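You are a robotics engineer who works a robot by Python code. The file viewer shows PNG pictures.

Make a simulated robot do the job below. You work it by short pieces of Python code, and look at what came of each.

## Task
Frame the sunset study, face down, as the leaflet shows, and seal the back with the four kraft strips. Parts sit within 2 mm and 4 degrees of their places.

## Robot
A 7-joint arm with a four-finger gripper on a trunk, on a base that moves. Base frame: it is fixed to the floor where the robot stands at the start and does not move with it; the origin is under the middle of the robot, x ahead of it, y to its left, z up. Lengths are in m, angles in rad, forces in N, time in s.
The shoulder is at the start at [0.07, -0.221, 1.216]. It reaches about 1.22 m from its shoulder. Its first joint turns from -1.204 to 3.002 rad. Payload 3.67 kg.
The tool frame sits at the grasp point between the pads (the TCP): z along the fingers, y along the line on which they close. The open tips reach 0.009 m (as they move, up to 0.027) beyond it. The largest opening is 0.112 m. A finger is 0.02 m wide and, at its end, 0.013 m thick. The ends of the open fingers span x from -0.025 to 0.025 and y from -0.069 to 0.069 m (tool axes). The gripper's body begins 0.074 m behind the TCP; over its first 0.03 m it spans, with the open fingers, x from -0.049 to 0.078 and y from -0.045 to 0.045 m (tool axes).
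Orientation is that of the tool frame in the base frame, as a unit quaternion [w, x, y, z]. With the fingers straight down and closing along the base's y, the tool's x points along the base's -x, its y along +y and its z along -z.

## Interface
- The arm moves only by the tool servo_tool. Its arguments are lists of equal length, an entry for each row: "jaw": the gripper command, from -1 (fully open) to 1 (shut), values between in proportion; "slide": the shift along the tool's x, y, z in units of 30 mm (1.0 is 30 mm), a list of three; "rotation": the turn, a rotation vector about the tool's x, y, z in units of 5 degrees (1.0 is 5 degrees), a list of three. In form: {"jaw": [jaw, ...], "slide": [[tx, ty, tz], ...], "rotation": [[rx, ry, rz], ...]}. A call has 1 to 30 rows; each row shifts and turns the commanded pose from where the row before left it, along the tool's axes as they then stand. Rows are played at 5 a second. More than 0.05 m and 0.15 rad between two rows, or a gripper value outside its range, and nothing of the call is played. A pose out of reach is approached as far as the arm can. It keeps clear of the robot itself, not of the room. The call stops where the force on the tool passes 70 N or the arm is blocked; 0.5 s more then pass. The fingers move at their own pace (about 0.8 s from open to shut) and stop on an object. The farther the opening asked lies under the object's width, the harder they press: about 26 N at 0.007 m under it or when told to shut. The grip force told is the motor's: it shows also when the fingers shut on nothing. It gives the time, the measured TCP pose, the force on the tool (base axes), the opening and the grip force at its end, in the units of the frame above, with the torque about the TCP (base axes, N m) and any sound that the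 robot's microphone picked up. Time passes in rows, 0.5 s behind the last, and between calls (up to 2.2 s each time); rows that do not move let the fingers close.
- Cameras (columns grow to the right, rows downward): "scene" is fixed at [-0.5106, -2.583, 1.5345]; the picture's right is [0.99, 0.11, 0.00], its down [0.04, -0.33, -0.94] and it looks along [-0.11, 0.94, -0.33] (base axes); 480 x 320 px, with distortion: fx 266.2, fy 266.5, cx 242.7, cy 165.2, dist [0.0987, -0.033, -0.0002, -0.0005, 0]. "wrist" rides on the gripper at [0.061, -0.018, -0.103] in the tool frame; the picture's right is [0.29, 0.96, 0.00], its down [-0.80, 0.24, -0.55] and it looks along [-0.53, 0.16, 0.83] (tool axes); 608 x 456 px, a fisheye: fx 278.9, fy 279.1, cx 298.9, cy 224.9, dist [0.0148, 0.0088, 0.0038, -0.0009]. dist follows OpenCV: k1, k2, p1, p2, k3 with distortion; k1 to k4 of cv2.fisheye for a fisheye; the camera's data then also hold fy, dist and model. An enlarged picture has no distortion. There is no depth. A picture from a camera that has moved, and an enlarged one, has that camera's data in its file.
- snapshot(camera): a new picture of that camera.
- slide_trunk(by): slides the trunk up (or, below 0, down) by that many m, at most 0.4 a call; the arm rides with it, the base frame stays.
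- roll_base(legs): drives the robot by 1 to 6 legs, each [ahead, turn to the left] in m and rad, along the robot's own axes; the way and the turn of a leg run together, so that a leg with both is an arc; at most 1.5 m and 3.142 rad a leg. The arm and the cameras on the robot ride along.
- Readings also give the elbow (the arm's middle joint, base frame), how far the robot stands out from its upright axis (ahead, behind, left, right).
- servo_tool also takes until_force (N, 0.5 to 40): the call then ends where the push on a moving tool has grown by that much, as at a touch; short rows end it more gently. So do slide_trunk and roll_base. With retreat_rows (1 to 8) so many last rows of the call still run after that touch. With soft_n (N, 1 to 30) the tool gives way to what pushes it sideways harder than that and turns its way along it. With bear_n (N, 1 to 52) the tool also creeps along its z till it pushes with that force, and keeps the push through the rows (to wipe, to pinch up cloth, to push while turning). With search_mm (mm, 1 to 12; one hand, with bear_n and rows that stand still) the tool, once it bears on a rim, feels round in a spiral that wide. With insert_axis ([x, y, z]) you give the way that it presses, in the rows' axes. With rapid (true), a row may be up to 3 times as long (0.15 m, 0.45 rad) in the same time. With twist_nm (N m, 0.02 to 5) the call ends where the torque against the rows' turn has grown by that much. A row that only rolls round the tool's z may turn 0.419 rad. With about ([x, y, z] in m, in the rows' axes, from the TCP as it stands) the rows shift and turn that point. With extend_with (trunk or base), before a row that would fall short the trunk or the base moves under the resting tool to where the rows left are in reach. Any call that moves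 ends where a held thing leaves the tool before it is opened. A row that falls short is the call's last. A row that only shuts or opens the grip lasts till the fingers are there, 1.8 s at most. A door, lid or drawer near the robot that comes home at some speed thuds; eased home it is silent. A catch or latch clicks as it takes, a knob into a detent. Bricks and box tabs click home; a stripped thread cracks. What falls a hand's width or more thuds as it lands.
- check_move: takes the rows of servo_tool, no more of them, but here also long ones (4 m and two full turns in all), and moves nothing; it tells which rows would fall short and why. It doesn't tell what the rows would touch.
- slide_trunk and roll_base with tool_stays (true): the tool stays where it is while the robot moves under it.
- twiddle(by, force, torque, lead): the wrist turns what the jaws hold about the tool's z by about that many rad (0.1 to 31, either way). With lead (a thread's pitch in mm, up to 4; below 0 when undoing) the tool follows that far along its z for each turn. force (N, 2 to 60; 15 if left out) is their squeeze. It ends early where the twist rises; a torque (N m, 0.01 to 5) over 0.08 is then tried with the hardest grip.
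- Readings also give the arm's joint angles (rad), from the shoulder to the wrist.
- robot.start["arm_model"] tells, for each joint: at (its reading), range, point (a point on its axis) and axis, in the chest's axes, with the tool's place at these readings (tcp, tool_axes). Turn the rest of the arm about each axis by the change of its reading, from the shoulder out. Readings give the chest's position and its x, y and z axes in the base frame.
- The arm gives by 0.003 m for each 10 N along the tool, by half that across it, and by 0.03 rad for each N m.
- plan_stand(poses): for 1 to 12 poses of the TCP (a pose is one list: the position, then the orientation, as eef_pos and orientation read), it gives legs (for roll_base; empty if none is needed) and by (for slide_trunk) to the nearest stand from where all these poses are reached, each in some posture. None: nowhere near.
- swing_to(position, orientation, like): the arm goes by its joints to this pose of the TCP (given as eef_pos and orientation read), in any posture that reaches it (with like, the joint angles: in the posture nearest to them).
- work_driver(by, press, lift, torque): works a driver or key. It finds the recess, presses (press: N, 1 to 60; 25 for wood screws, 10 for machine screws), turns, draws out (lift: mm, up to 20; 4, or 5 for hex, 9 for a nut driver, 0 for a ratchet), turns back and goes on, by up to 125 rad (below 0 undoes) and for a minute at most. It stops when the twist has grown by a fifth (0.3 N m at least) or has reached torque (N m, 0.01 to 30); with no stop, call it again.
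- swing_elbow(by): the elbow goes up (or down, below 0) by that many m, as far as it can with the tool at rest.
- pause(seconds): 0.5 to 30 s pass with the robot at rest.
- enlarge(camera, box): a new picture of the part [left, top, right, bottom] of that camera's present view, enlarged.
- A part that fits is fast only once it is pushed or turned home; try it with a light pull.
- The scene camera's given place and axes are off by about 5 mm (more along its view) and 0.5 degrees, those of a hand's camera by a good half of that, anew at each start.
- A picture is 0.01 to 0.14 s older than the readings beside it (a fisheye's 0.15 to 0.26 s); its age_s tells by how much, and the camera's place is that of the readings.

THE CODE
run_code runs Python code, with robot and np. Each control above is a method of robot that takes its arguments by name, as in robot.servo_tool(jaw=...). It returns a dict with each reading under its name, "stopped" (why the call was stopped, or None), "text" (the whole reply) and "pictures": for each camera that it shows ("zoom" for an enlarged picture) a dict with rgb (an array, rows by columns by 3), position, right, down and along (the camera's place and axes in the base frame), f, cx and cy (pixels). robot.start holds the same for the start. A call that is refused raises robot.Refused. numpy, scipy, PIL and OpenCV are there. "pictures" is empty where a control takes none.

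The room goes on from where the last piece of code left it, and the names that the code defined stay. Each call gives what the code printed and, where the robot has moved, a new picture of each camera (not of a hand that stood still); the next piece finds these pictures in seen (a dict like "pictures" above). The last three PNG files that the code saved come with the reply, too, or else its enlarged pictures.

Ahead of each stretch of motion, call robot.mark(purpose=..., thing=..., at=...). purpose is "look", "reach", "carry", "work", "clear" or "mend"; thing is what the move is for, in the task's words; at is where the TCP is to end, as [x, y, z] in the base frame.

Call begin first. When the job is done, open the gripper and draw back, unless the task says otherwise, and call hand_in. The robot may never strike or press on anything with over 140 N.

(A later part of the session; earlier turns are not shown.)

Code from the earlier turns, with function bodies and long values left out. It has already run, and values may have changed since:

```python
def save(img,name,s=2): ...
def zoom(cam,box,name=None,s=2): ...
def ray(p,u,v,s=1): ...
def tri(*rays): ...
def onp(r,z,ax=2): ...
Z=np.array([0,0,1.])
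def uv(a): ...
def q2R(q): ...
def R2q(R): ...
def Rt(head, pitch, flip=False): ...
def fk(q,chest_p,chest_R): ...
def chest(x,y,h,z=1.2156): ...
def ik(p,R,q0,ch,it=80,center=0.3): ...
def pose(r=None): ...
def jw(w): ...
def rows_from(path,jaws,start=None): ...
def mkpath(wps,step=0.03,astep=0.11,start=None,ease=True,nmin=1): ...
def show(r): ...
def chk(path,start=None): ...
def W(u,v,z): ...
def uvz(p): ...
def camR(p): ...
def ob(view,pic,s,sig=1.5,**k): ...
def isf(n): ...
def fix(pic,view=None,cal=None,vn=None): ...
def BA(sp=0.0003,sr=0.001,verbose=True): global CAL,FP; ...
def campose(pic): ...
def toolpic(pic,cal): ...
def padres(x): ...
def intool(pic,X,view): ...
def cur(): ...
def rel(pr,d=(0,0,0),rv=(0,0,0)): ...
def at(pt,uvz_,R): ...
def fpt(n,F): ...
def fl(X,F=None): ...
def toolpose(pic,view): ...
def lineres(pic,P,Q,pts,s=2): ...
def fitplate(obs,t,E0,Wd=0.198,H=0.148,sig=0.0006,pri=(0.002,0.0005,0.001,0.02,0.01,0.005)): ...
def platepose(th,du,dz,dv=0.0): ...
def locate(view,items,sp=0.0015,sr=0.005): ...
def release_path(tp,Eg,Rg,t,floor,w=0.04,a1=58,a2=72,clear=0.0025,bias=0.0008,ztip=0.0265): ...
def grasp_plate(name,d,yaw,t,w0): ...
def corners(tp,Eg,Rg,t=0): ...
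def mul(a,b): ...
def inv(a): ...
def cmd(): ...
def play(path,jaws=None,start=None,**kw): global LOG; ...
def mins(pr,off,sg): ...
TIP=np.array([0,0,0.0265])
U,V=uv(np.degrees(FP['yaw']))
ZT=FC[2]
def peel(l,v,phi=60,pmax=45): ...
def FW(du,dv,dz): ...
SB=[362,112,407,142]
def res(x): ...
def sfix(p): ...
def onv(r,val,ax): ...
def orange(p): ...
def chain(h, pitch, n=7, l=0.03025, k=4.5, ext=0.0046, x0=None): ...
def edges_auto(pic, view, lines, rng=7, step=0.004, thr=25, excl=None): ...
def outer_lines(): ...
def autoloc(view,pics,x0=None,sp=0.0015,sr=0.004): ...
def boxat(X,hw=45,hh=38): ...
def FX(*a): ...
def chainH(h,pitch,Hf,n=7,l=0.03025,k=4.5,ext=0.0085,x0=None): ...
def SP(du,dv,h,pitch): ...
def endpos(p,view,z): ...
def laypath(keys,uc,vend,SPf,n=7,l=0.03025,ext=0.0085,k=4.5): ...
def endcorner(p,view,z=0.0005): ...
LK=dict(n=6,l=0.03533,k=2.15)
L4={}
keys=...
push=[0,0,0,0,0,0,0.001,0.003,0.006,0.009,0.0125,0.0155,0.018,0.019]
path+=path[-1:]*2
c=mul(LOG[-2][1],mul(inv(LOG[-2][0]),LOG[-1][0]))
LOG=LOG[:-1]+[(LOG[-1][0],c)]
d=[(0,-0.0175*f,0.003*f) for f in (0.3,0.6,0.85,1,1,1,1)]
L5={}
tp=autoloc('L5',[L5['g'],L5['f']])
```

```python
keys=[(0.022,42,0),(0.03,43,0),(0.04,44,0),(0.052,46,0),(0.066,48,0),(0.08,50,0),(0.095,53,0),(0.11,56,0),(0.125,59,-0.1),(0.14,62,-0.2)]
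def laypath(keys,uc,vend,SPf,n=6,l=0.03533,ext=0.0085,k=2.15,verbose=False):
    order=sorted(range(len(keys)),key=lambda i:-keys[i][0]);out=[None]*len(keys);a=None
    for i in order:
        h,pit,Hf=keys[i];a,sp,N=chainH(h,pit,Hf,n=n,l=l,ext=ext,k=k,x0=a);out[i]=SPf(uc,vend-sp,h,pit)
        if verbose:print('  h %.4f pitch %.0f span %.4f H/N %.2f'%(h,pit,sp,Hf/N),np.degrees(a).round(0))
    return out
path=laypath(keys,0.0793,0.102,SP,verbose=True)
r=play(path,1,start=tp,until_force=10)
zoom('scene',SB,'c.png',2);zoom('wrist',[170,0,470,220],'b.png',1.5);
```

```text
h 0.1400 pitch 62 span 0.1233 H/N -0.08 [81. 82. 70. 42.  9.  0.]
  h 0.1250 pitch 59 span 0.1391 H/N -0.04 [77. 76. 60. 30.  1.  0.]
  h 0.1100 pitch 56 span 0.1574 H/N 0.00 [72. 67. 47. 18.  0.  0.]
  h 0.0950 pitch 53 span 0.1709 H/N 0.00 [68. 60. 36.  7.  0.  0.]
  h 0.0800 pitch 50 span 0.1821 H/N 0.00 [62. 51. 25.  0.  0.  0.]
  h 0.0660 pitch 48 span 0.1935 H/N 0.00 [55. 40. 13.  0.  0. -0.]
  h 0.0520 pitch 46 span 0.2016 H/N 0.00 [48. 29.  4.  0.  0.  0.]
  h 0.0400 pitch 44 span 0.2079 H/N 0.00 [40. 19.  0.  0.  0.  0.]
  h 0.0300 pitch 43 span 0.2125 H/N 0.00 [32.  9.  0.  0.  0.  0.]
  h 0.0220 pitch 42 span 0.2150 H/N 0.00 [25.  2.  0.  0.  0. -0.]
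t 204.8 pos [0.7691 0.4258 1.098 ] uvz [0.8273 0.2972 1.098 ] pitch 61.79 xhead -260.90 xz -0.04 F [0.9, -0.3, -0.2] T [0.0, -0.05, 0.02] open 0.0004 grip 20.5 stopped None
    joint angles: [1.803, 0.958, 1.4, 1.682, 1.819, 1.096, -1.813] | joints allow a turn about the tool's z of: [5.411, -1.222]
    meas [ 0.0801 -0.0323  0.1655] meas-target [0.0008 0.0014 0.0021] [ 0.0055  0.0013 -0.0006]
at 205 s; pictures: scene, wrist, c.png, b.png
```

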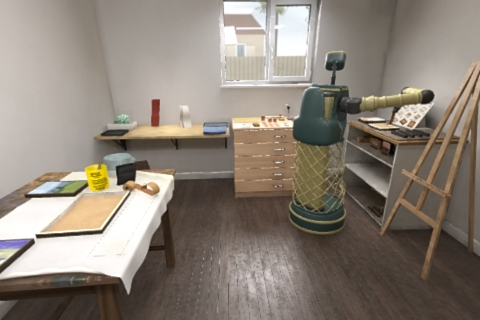

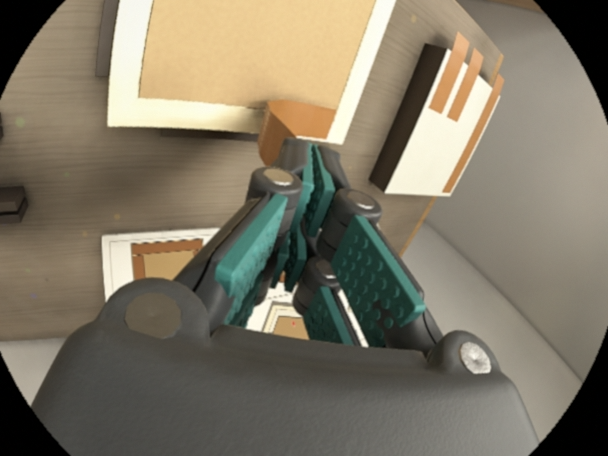

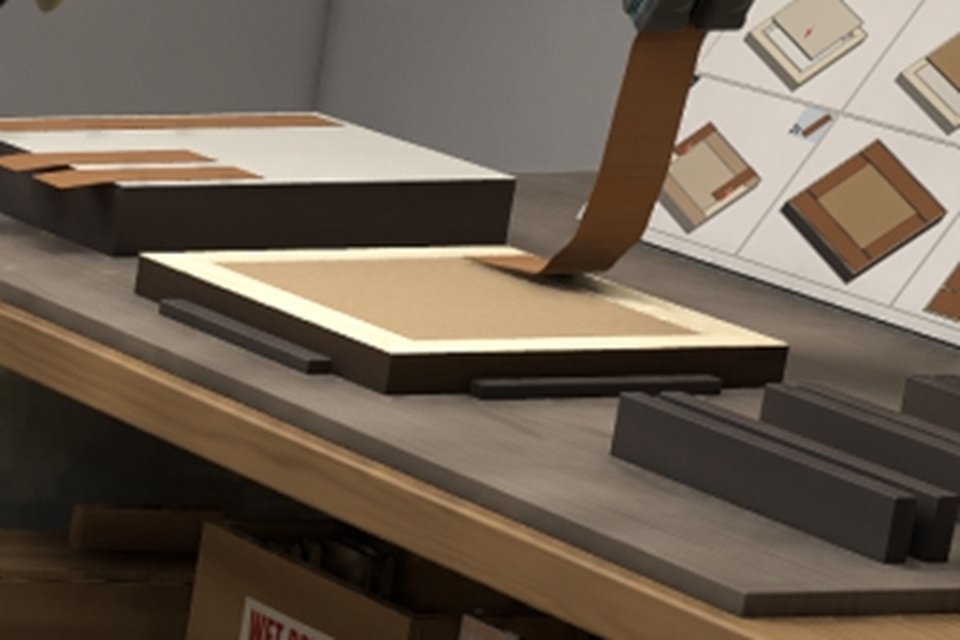

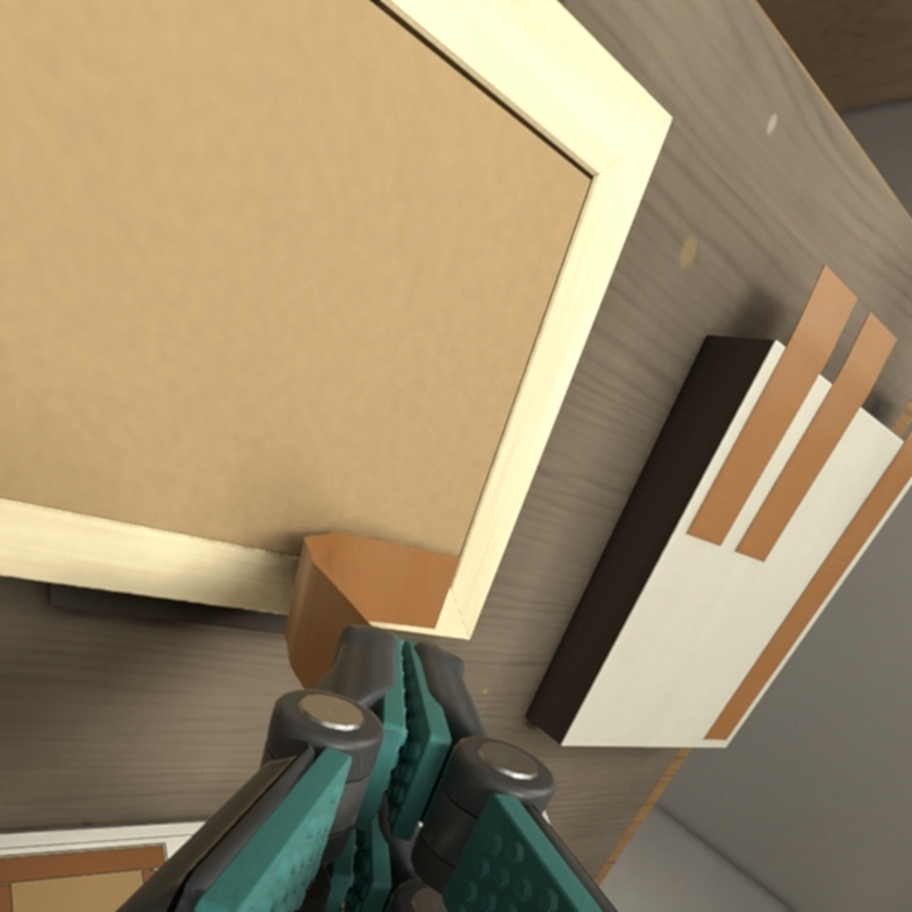

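```python
L4={};L4['e']=zoom('wrist',boxat(FX(0.078,0.09,0)));L4['f']=zoom('wrist',[110,0,400,200])
tp=autoloc('L4',[L4['e'],L4['f']],sp=0.003,sr=0.006);ec=endcorner(L4['e'],'L4');print(ec)
keys=[(0.15,65,-0.25),(0.162,69,-0.3),(0.174,73,-0.3),(0.185,78,-0.3),(0.195,83,-0.3),(0.203,88,-0.3),(0.209,92,-0.3),(0.214,95,-0.3)]
path=laypath(keys,0.0793,ec[1],SP,verbose=True)
path+=[SP(0.0793,ec[1]+a,h,97) for a,h in ((-0.006,0.217),(0.0,0.219),(0.002,0.221),(0.0024,0.223),(0.0024,0.2255))]
r=play(path,1,start=tp,until_force=10)
if not r['stopped']:
    p0=path[-1];dv=0.1245-ec[1]-0.0024
    path=[(p0[0]+V*dv*a,p0[1]) for a in (1/16,3/16,6/16,10/16,13/16,15/16,1,1,1)]
    r=play(path,1,start=p0)
    bx=boxat(FX(0.078,0.12,0))
    zoom('wrist',bx,'b.png',1)
    robot.pause(seconds=22)
    L3={};L3['e']=zoom('wrist',bx,'a.png',2);L3['f']=zoom('wrist',[110,0,400,200]);L3['s']=zoom('scene',SB,'c.png',2.5)
    tp=autoloc('L3',[L3['e'],L3['f']],sp=0.003,sr=0.006)
```

```text
autoloc [('o_fl__o_fh', 15, 15, 0.11), ('o_nh__o_fh', 19, 19, -0.11), ('o_nl__o_nh', 15, 15, -0.02), ('o_fl__o_fh', 50, 49, -0.04), ('o_nl__o_fl', 29, 29, 0.02), ('o_nh__o_fh', 46, 46, 0.06)]
 true-meas [-0.0002 -0.0008 -0.001 ] [-0.0013 -0.0016 -0.0036] tip [ 0.08   -0.0206  0.1411] x axis [-1.      0.0042 -0.0003]
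[0.0607 0.099  0.0005]
  h 0.2140 pitch 95 span 0.0154 H/N -0.13 [95. 96. 95. 90. 76. 59.]
  h 0.2090 pitch 92 span 0.0314 H/N -0.15 [94. 95. 93. 85. 69. 49.]
  h 0.2030 pitch 88 span 0.0445 H/N -0.16 [93. 94. 91. 82. 62. 39.]
  h 0.1950 pitch 83 span 0.0577 H/N -0.17 [91. 93. 90. 78. 55. 29.]
  h 0.1850 pitch 78 span 0.0702 H/N -0.17 [89. 92. 88. 74. 47. 18.]
  h 0.1740 pitch 73 span 0.0810 H/N -0.17 [88. 90. 86. 70. 39.  8.]
  h 0.1620 pitch 69 span 0.0929 H/N -0.16 [86. 89. 83. 63. 29.  0.]
  h 0.1500 pitch 65 span 0.1107 H/N -0.11 [83. 85. 76. 51. 17. -0.]
t 212.2 pos [0.7454 0.563  1.1856] uvz [0.8259 0.4364 1.1856] pitch 82.64 xhead -260.58 xz 0.03 F [0.8, 0.9, 0.3] T [-0.02, 0.0, 0.03] open 0.0004 grip 20.2 stopped None
    joint angles: [1.929, 0.386, 1.276, 1.08, 1.897, 1.716, -1.857] | joints allow a turn about the tool's z of: [5.236, -1.047]
    meas [0.0787 0.1069 0.2522] meas-target [-0.0006  0.0022  0.0004] [-0.0055 -0.0023  0.0029]
t 214.1 pos [0.7407 0.5858 1.1844] uvz [0.8249 0.4597 1.1844] pitch 82.63 xhead -260.57 xz -0.08 F [0.1, -0.4, 0.3] T [0.0, 0.0, 0.03] open 0.0004 grip 20.1 stopped None
    mean force: [-0.14, -0.14, -0.02] | joint angles: [1.916, 0.333, 1.278, 1.011, 1.899, 1.723, -1.873] | joints allow a turn about the tool's z of: [5.061, -1.047]
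    meas [0.0777 0.1307 0.2521] meas-target [-0.0016  0.003   0.0003] [-0.0064 -0.0019  0.0031]
autoloc [('o_fl__o_fh', 14, 14, -0.06), ('o_nh__o_fh', 19, 19, -0.16), ('o_nl__o_nh', 36, 36, 0.02), ('o_fl__o_fh', 62, 62, -0.03), ('o_nl__o_fl', 43, 43, 0.02), ('o_nh__o_fh', 46, 41, 0.02)]
 true-meas [ 0.0011 -0.0014 -0.0017] [ 0.0018 -0.0013 -0.0013] tip [0.0788 0.1258 0.2241] x axis [-1.     -0.0018 -0.0032]
at 236 s; pictures: scene, wrist, b.png, a.png, c.png
```

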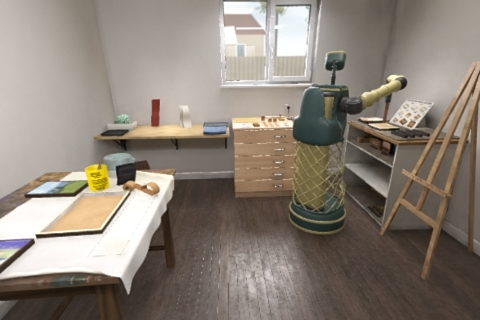

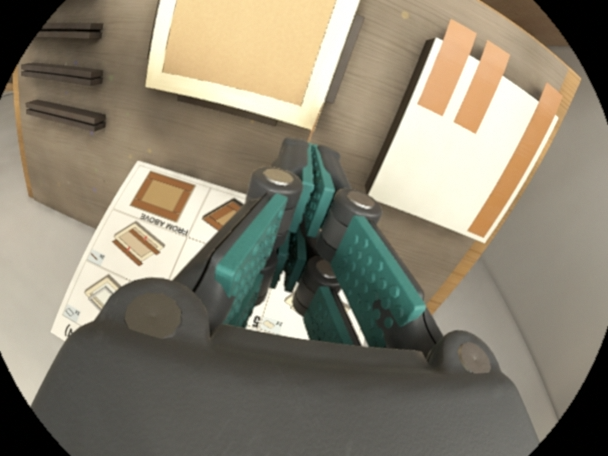

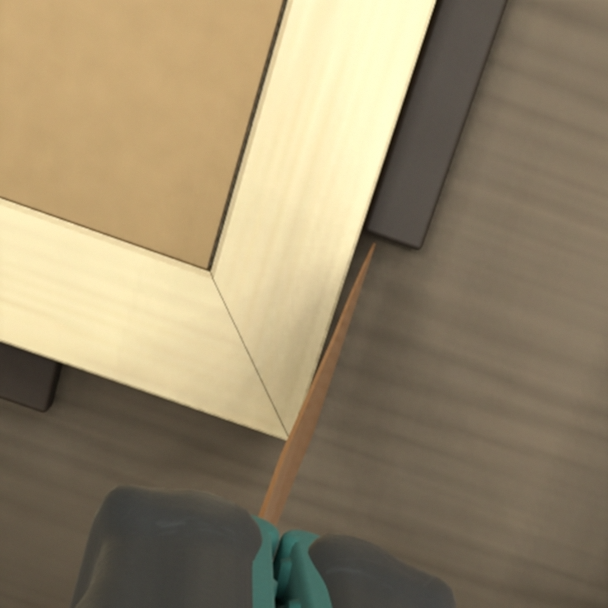

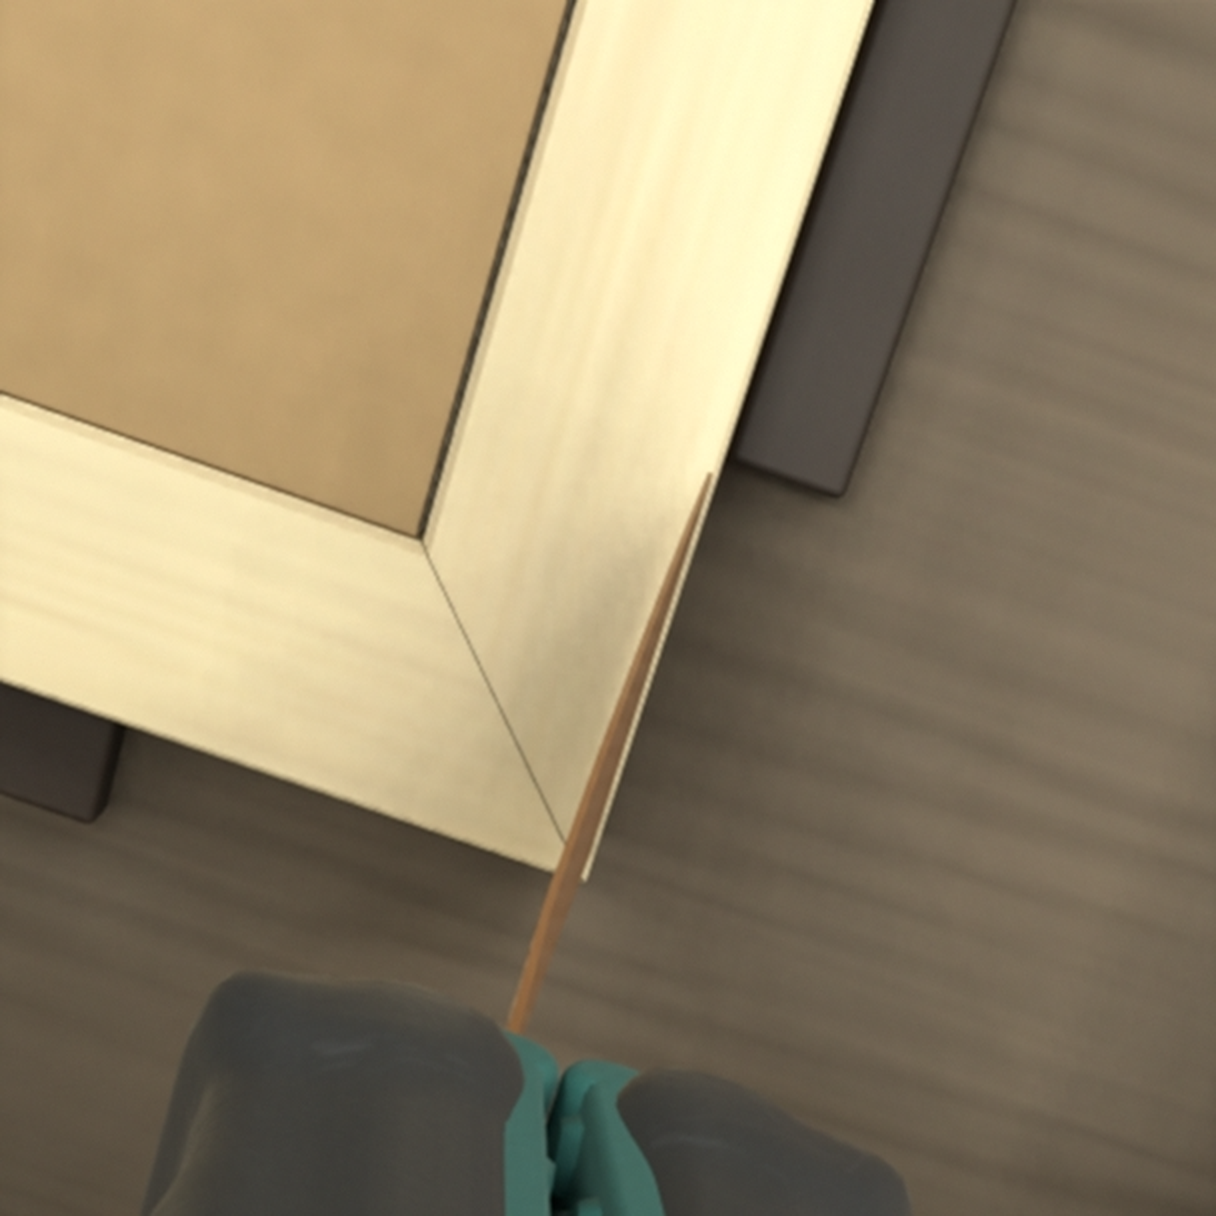

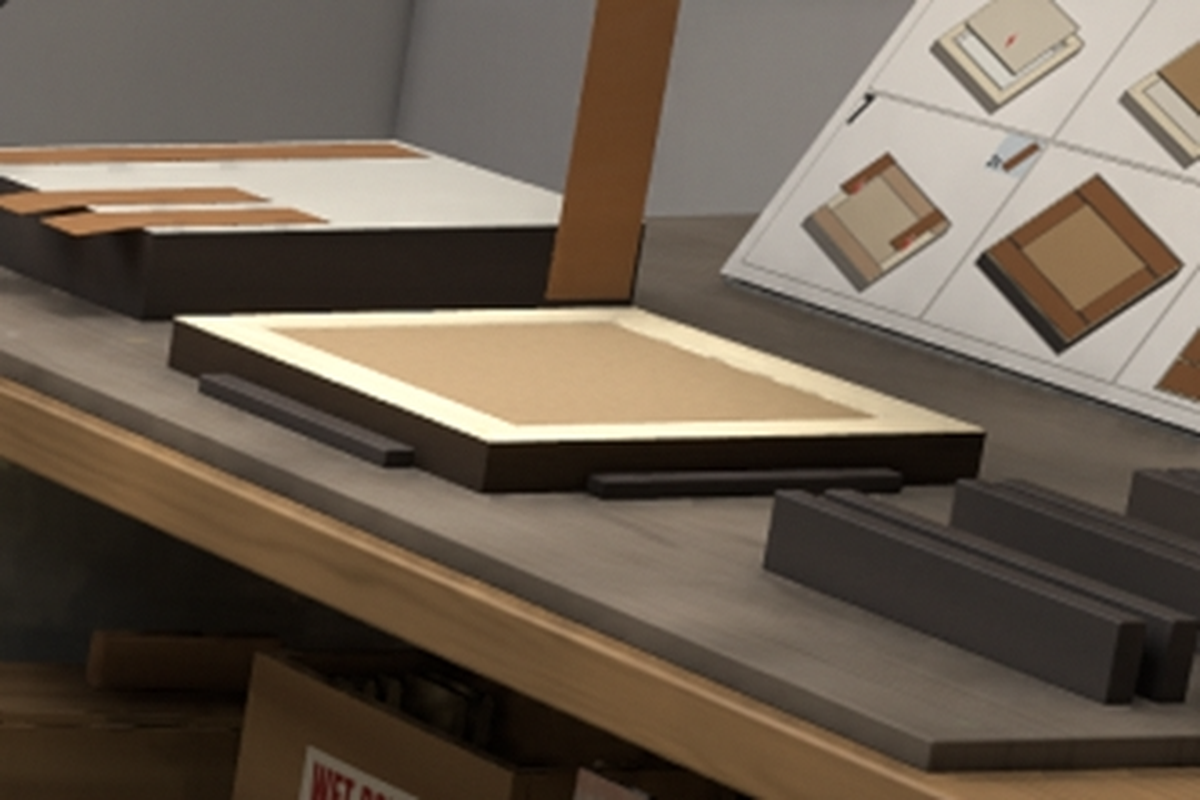

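```python
r=robot.snapshot(camera='wrist');save(r['pictures']['wrist']['rgb'],'w.png',2)
b=boxat(FX(0.078,0.121,0.0),40,40);print(b)
e=zoom('wrist',b,'e.png',2)
s=zoom('scene',SB,'s.png',2.5)
print(fl(onp(ray(fix(L3['e'],'L3'),711,472,2),ZT+0.004)))
print(fl(tp[0]+tp[1]@TIP), uvz(tp[1][:,0]), uvz(tp[1][:,2]))
c=cmd();print(fl(c[0]+c[1]@TIP), uvz(c[1][:,0]), uvz(c[1][:,2]))
```

```text
[np.float64(275.4184732033745), np.float64(74.57562350843692), np.float64(355.4184732033745), np.float64(154.57562350843693)]
[0.0601 0.1244 0.004 ]
[0.0788 0.1258 0.2241] [-1.     -0.0018 -0.0032] [ 0.0034 -0.1263 -0.992 ]
[0.0781 0.1268 0.2258] [-1.     -0.0035  0.0016] [-0.0012 -0.1243 -0.9922]
at 236 s; pictures: w.png, e.png, s.png
```

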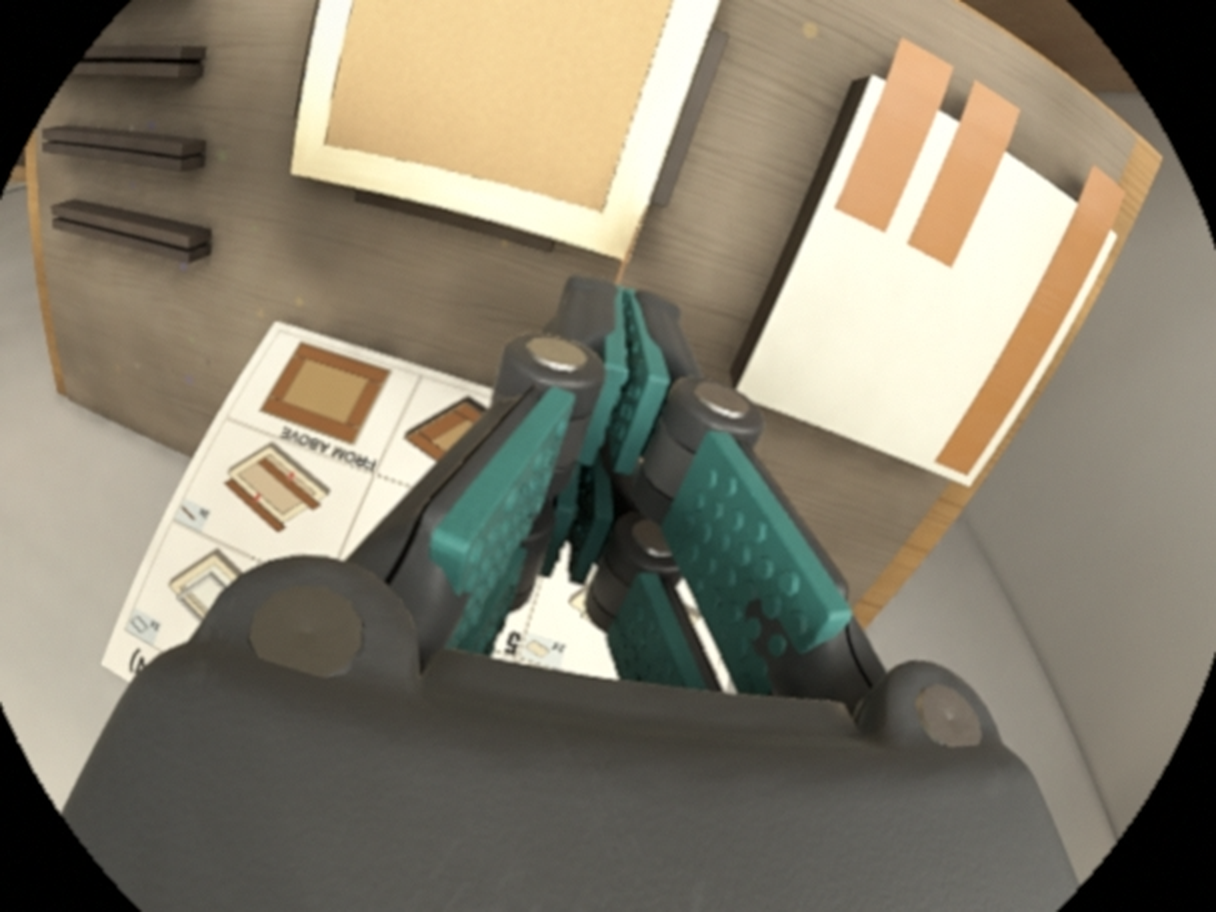

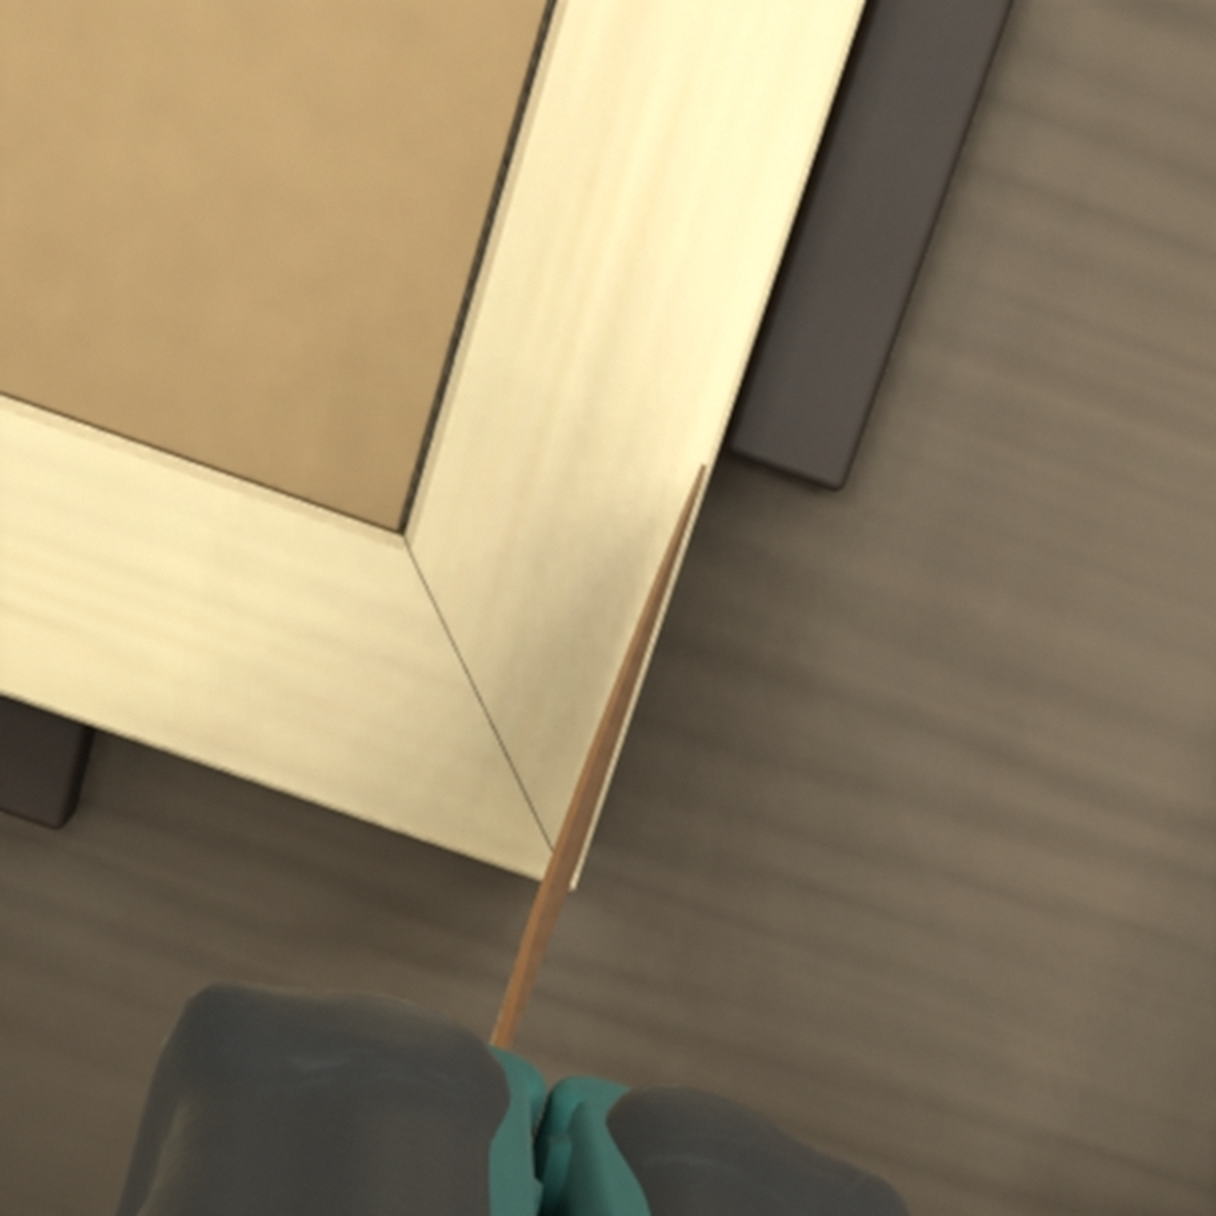

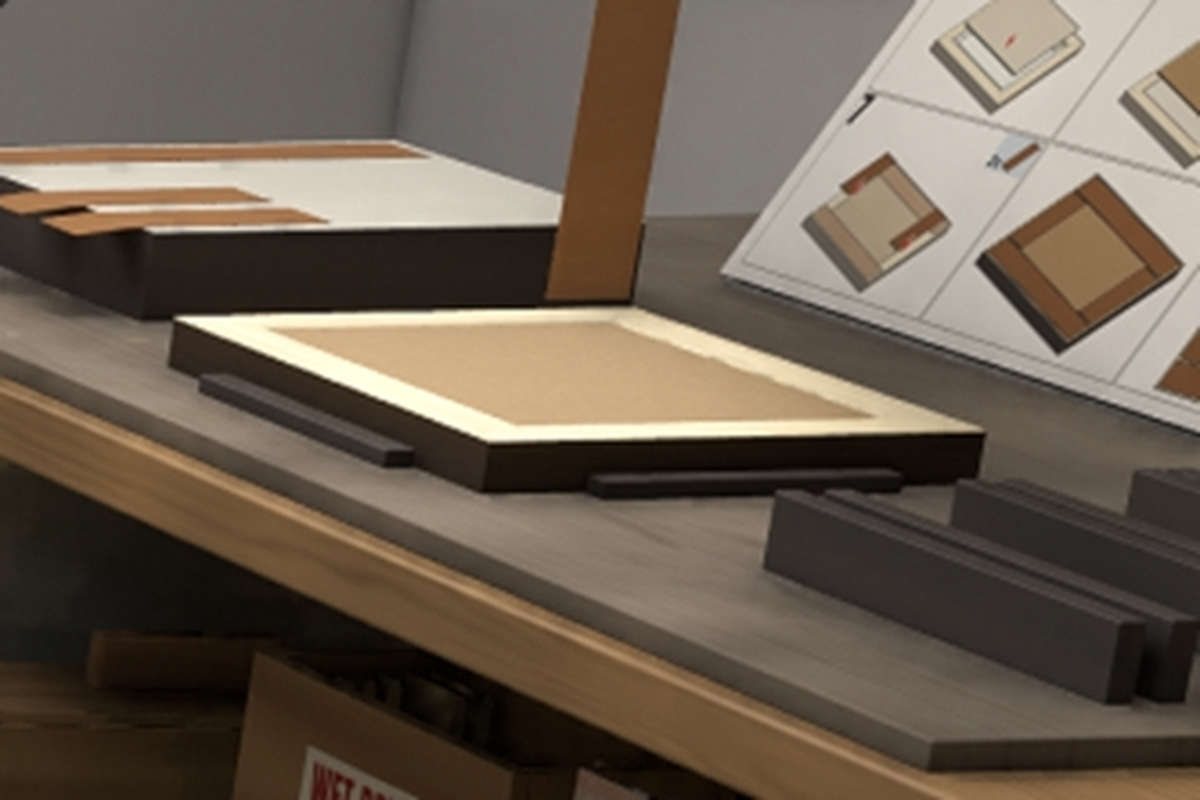

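```python
keys=[(0.209,92,-0.3),(0.203,88,-0.35),(0.195,83,-0.4),(0.185,78,-0.4),(0.174,73,-0.4),(0.162,69,-0.4),(0.15,65,-0.4),(0.135,59,-0.4),(0.12,55,-0.4),(0.1,51,-0.4),(0.08,48,-0.4),(0.06,45,-0.4),(0.045,44,-0.4),(0.03,43,-0.4),(0.02,42,-0.4),(0.0145,42,-0.4)]
P=laypath(keys,0.079,0.122,SP,verbose=True)
print()
P=laypath([(h,p,0) for h,p,_ in keys],0.079,0.122,SP,verbose=True)
print()
P=laypath([(h,p,-0.8) for h,p,_ in keys],0.079,0.122,SP,verbose=True)
print()
P=laypath([(0.218,97,-0.1),(0.216,97,-0.1),(0.2146,97,-0.1),(0.213,97,-0.1),(0.211,97,-0.1)],0.079,0.122,SP,verbose=True)
```

```text
h 0.2090 pitch 92 span 0.0314 H/N -0.15 [94. 95. 93. 85. 69. 49.]
  h 0.2030 pitch 88 span 0.0415 H/N -0.18 [93. 95. 93. 83. 63. 39.]
  h 0.1950 pitch 83 span 0.0522 H/N -0.21 [92. 95. 92. 81. 56. 28.]
  h 0.1850 pitch 78 span 0.0652 H/N -0.22 [91. 94. 90. 76. 48. 17.]
  h 0.1740 pitch 73 span 0.0762 H/N -0.22 [89. 92. 88. 72. 39.  6.]
  h 0.1620 pitch 69 span 0.0898 H/N -0.20 [87. 91. 84. 64. 28.  0.]
  h 0.1500 pitch 65 span 0.1064 H/N -0.17 [85. 88. 78. 52. 16. -0.]
  h 0.1350 pitch 59 span 0.1235 H/N -0.15 [82. 84. 70. 38.  4.  0.]
  h 0.1200 pitch 55 span 0.1420 H/N -0.13 [78. 77. 58. 24.  0.  0.]
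  h 0.1000 pitch 51 span 0.1631 H/N -0.11 [72. 66. 40.  8.  0. -0.]
  h 0.0800 pitch 48 span 0.1811 H/N -0.10 [64. 52. 23.  0.  0.  0.]
  h 0.0600 pitch 45 span 0.1965 H/N -0.09 [54. 36.  8.  0.  0. -0.]
  h 0.0450 pitch 44 span 0.2047 H/N -0.09 [45. 23.  0.  0.  0.  0.]
  h 0.0300 pitch 43 span 0.2123 H/N -0.08 [33.  8.  0. -0.  0.  0.]
  h 0.0200 pitch 42 span 0.2153 H/N -0.07 [24.  0.  0.  0.  0. -0.]
  h 0.0145 pitch 42 span 0.2172 H/N -0.07 [14. -0. -0. -0.  0.  0.]

  h 0.2090 pitch 92 span 0.0460 H/N 0.00 [90. 89. 86. 79. 66. 52.]
  h 0.2030 pitch 88 span 0.0577 H/N 0.00 [89. 88. 85. 76. 60. 42.]
  h 0.1950 pitch 83 span 0.0701 H/N 0.00 [88. 87. 83. 72. 53. 32.]
  h 0.1850 pitch 78 span 0.0822 H/N 0.00 [86. 86. 81. 69. 46. 22.]
  h 0.1740 pitch 73 span 0.0929 H/N 0.00 [84. 85. 80. 64. 38. 12.]
  h 0.1620 pitch 69 span 0.1020 H/N 0.00 [83. 84. 78. 60. 30.  2.]
  h 0.1500 pitch 65 span 0.1166 H/N 0.00 [81. 81. 72. 50. 19. -0.]
  h 0.1350 pitch 59 span 0.1331 H/N 0.00 [77. 77. 64. 38.  8.  0.]
  h 0.1200 pitch 55 span 0.1468 H/N 0.00 [74. 73. 56. 27.  0.  0.]
  h 0.1000 pitch 51 span 0.1675 H/N 0.00 [68. 62. 40. 11. -0. -0.]
  h 0.0800 pitch 48 span 0.1824 H/N 0.00 [62. 51. 25.  0.  0. -0.]
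  h 0.0600 pitch 45 span 0.1976 H/N 0.00 [52. 35. 10.  0.  0.  0.]
  h 0.0450 pitch 44 span 0.2050 H/N 0.00 [45. 24.  0.  0.  0.  0.]
  h 0.0300 pitch 43 span 0.2125 H/N 0.00 [32.  9.  0.  0.  0.  0.]
  h 0.0200 pitch 42 span 0.2154 H/N 0.00 [23.  1.  0. -0.  0. -0.]
  h 0.0145 pitch 42 span 0.2172 H/N 0.00 [14.  0.  0.  0.  0. -0.]

  h 0.2090 pitch 92 span -0.0702 H/N 289722.13 [ 97. 100. 104. 110. 118. 127.]
  h 0.2030 pitch 88 span -0.0724 H/N -7.12 [ 97. 100. 105. 111. 120. 130.]
  h 0.1950 pitch 83 span -0.0829 H/N -1.83 [ 96. 101. 107. 115. 127. 140.]
  h 0.1850 pitch 78 span -0.0928 H/N -1.14 [ 95. 102. 109. 119. 135. 150.]
  h 0.1740 pitch 73 span -0.1010 H/N -0.87 [ 94. 103. 111. 124. 142. 160.]
  h 0.1620 pitch 69 span -0.1081 H/N -0.72 [ 93. 103. 113. 128. 150. 170.]
  h 0.1500 pitch 65 span -0.1135 H/N -0.63 [ 93. 104. 115. 133. 157. 178.]
  h 0.1350 pitch 59 span -0.1239 H/N -0.45 [ 92. 107. 122. 143. 168. 180.]
  h 0.1200 pitch 55 span -0.1332 H/N -0.36 [ 92. 110. 129. 154. 177. 180.]
  h 0.1000 pitch 51 span -0.1475 H/N -0.27 [ 93. 118. 144. 170. 180. 180.]
  h 0.0800 pitch 48 span -0.1606 H/N -0.22 [ 97. 130. 161. 180. 180. 180.]
  h 0.0600 pitch 45 span -0.1737 H/N -0.17 [104. 148. 179. 180. 180. 180.]
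  h 0.0450 pitch 44 span -0.1857 H/N -0.14 [117. 168. 180. 180. 180. 180.]
  h 0.0300 pitch 43 span -0.1962 H/N -0.11 [137. 180. 180. 180. 180. 180.]
  h 0.0200 pitch 42 span -0.2026 H/N -0.09 [156. 180. 180. 180. 180. 180.]
  h 0.0145 pitch 42 span -0.2045 H/N -0.08 [166. 180. 180. 180. 180. 180.]

  h 0.2180 pitch 97 span 0.0143 H/N -0.06 [93. 92. 91. 87. 80. 72.]
  h 0.2160 pitch 97 span 0.0223 H/N -0.06 [93. 92. 90. 85. 76. 65.]
  h 0.2146 pitch 97 span 0.0267 H/N -0.06 [93. 91. 89. 84. 74. 62.]
  h 0.2130 pitch 97 span 0.0311 H/N -0.06 [93. 91. 89. 83. 71. 58.]
  h 0.2110 pitch 97 span 0.0358 H/N -0.06 [93. 91. 88. 82. 69. 54.]
at 236 s; pictures: none, as the robot has not moved
```

```python
def off(P,du,dv,dz): return (P[0]+U*du+V*dv+Z*dz,P[1])
robot.mark(purpose='carry',thing='long kraft strip',at=[float(x) for x in SP(0.079,-0.097,0.0145,42)[0]])
dv=-0.003
land=[off(tp,0,dv*f,-0.002*f) for f in (0.15,0.5,0.85,1)]+[off(tp,0,dv,z) for z in (-0.0035,-0.005,-0.0065)]+[off(tp,0,dv-0.001,-0.008),off(tp,0,dv-0.005,-0.0095),off(tp,0,dv-0.012,-0.011),off(tp,0,dv-0.021,-0.013)]
k1=[(0.209,92,-0.3),(0.203,88,-0.35),(0.195,83,-0.4),(0.185,78,-0.4),(0.174,73,-0.4),(0.162,69,-0.4),(0.154,66,-0.4),(0.15,65,-0.4)]
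P=laypath(k1,0.0792,0.122,SP)
path=land+P+[P[-1]]*2
chk(path,tp)
r=play(path,1,start=tp)
M1={'f':zoom('wrist',[110,0,400,200],'f.png',2)}
M1['e']=zoom('wrist',boxat(FX(0.075,0.105,0),45,40),'e.png',2)
M1['s']=zoom('scene',SB,'s.png',2.5)
tp1=autoloc('M1',[M1['f']],sp=0.003,sr=0.006)
print(endcorner(M1['e'],'M1'))
```

```text
21 rows: every row is in reach
t 240.5 pos [0.7624 0.4624 1.1094] uvz [0.8266 0.3344 1.1094] pitch 65.21 xhead -260.82 xz 0.10 F [1.2, 0.5, -0.3] T [-0.01, -0.14, -0.05] open 0.0004 grip 20.7 stopped None
    mean force: [0.86, 0.1, -0.09] | joint angles: [1.827, 0.862, 1.382, 1.606, 1.829, 1.15, -1.791] | joints allow a turn about the tool's z of: [5.411, -1.222]
    meas [0.0794 0.0051 0.1756] meas-target [0.0002 0.0007 0.0016] [-0.0014  0.0028 -0.0011]
autoloc [('o_nl__o_nh', 11, 11, -0.0), ('o_fl__o_fh', 49, 48, -0.04), ('o_nh__o_fh', 49, 49, -0.0)]
 true-meas [ 0.0005 -0.001  -0.0008] [ 0.0002 -0.0028 -0.0022] tip [0.0799 0.0153 0.1508] x axis [-1.      0.0032  0.    ]
[0.0617 0.1102 0.0005]
at 240 s; pictures: scene, wrist, f.png, e.png, s.png
```

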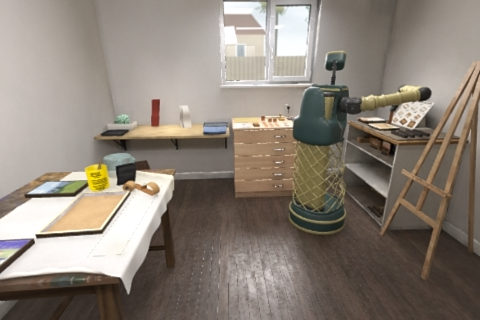

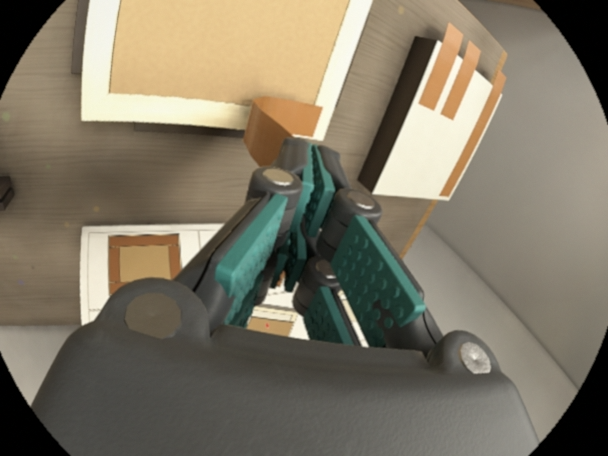

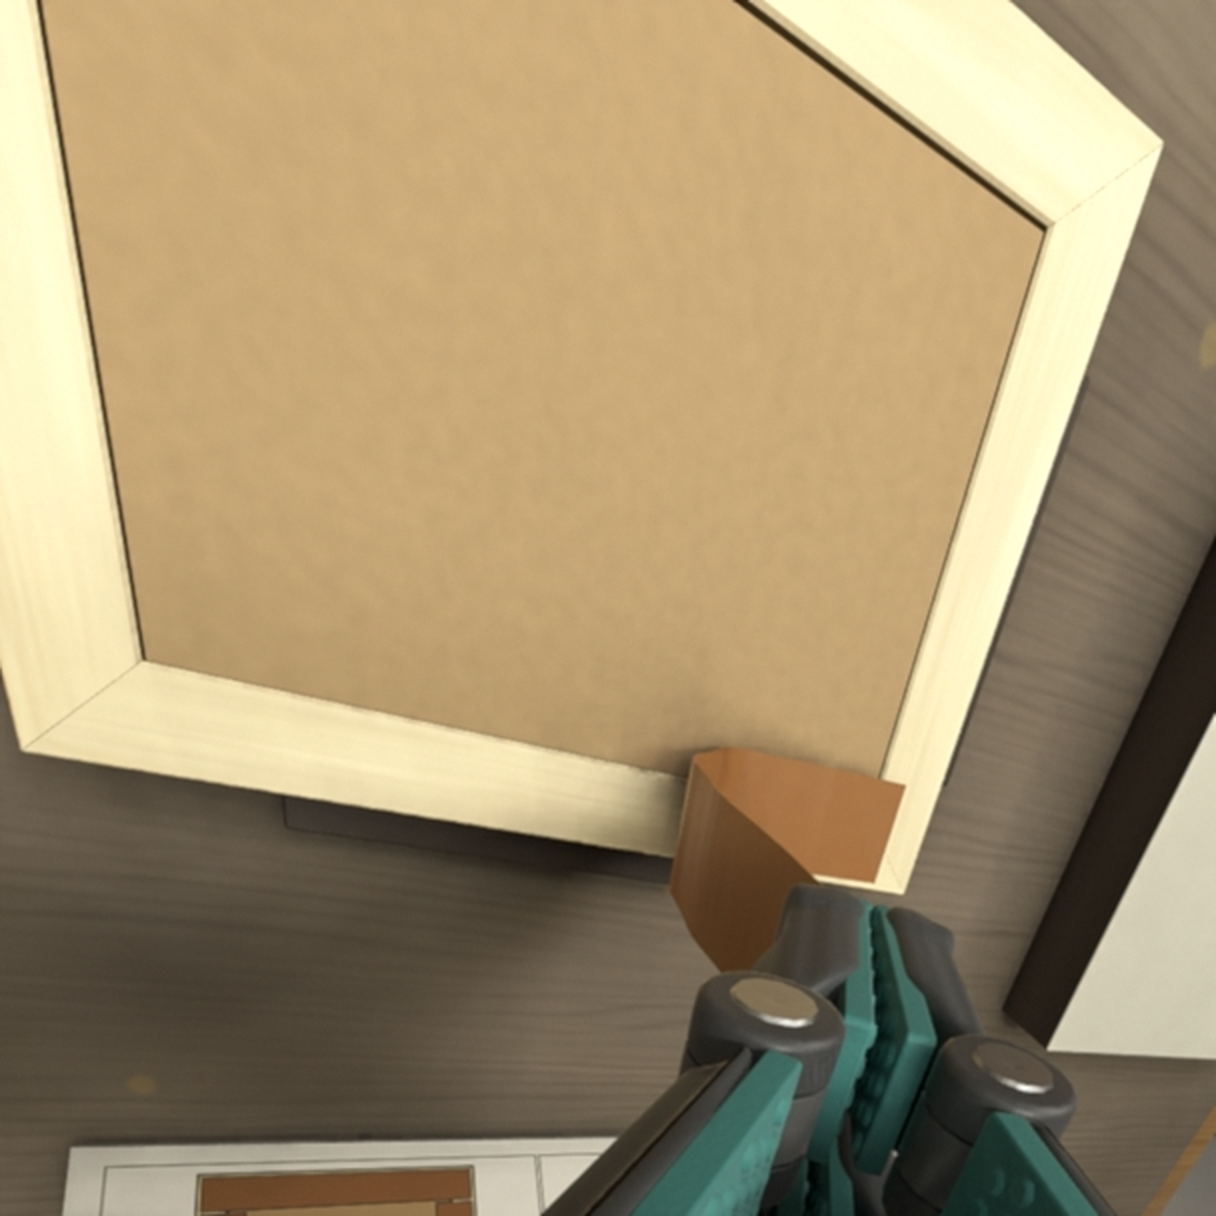

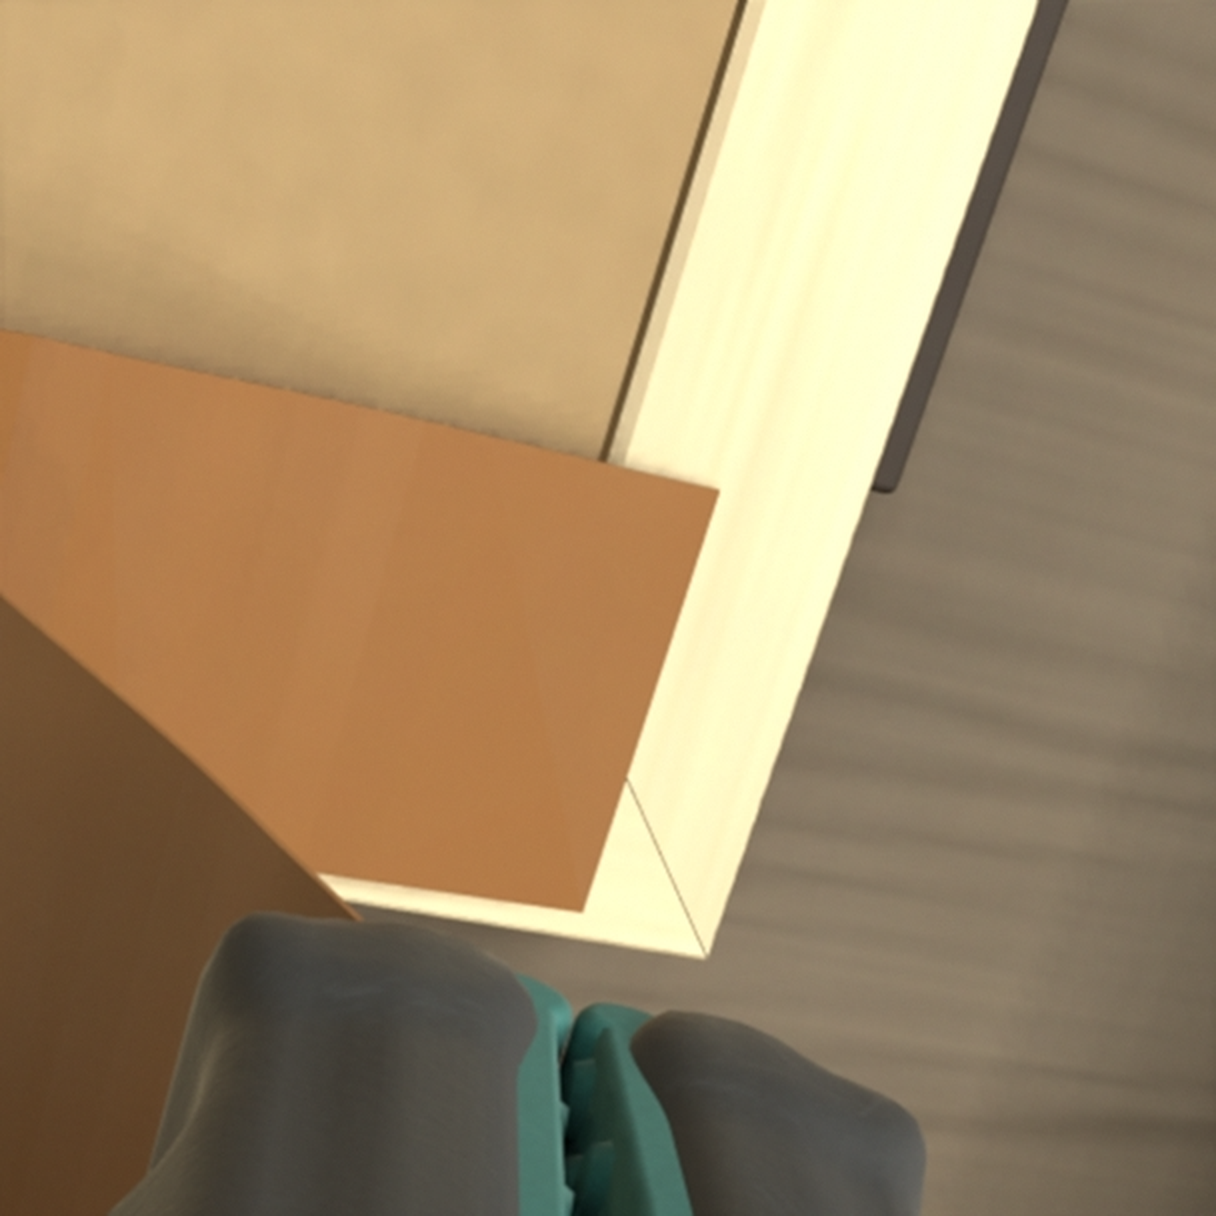

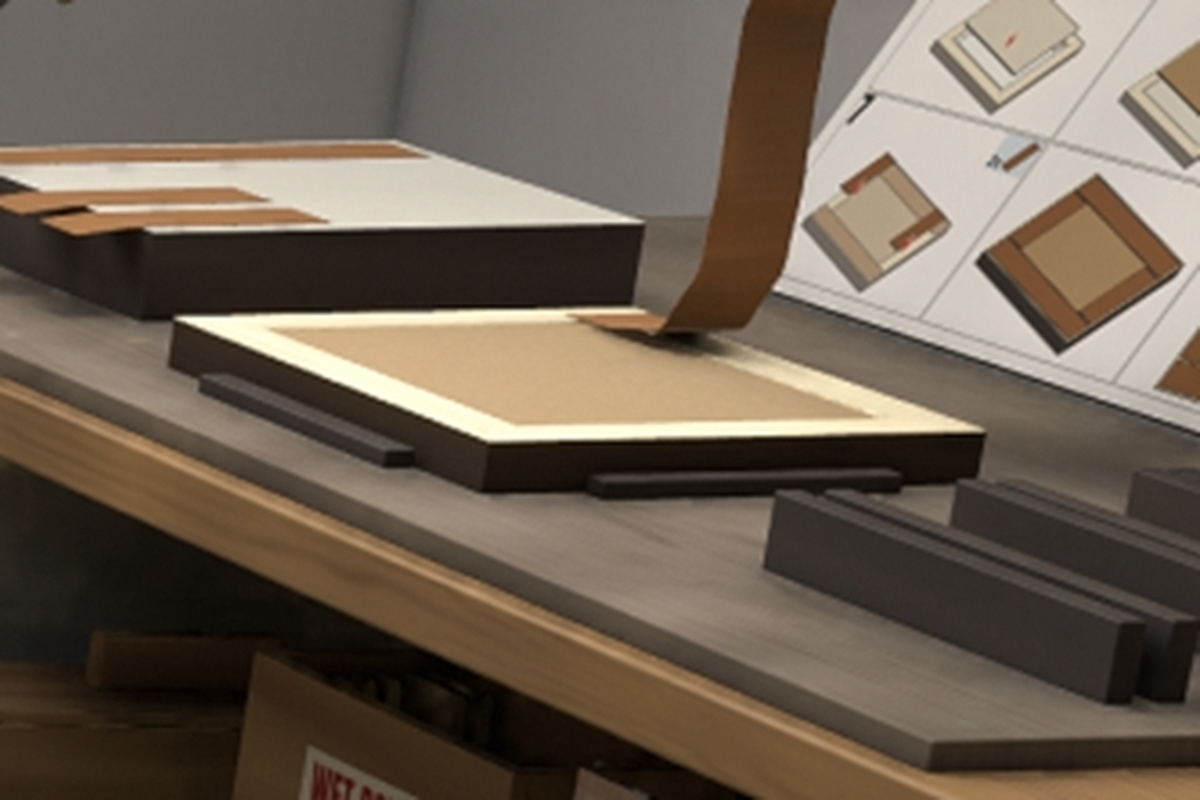

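```python
M1['g']=zoom('wrist',[235,85,335,180],'g.png',2)
M1['t']=zoom('scene',[376,100,403,126],'t.png',2.5)
print(endcorner(M1['g'],'M1'))
for H in (-0.4,-0.5,-0.6,-0.7,-0.8):
    a,sp,N=chainH(0.1508,65,H,x0=np.radians([85,88,78,52,16,0]),**LK);print(H,np.degrees(a).round(0),round(sp,4),round(H/N,2))
```

```text
[0.0617 0.11   0.0005]
-0.4 [85. 88. 78. 52. 16.  0.] 0.1055 -0.17
-0.5 [87. 90. 80. 53. 15. -0.] 0.1021 -0.2
-0.6 [88. 92. 83. 54. 15.  0.] 0.0983 -0.23
-0.7 [89. 95. 85. 55. 14.  0.] 0.0939 -0.26
-0.8 [91. 97. 88. 57. 13. -0.] 0.0888 -0.28
at 240 s; pictures: g.png, t.png
```

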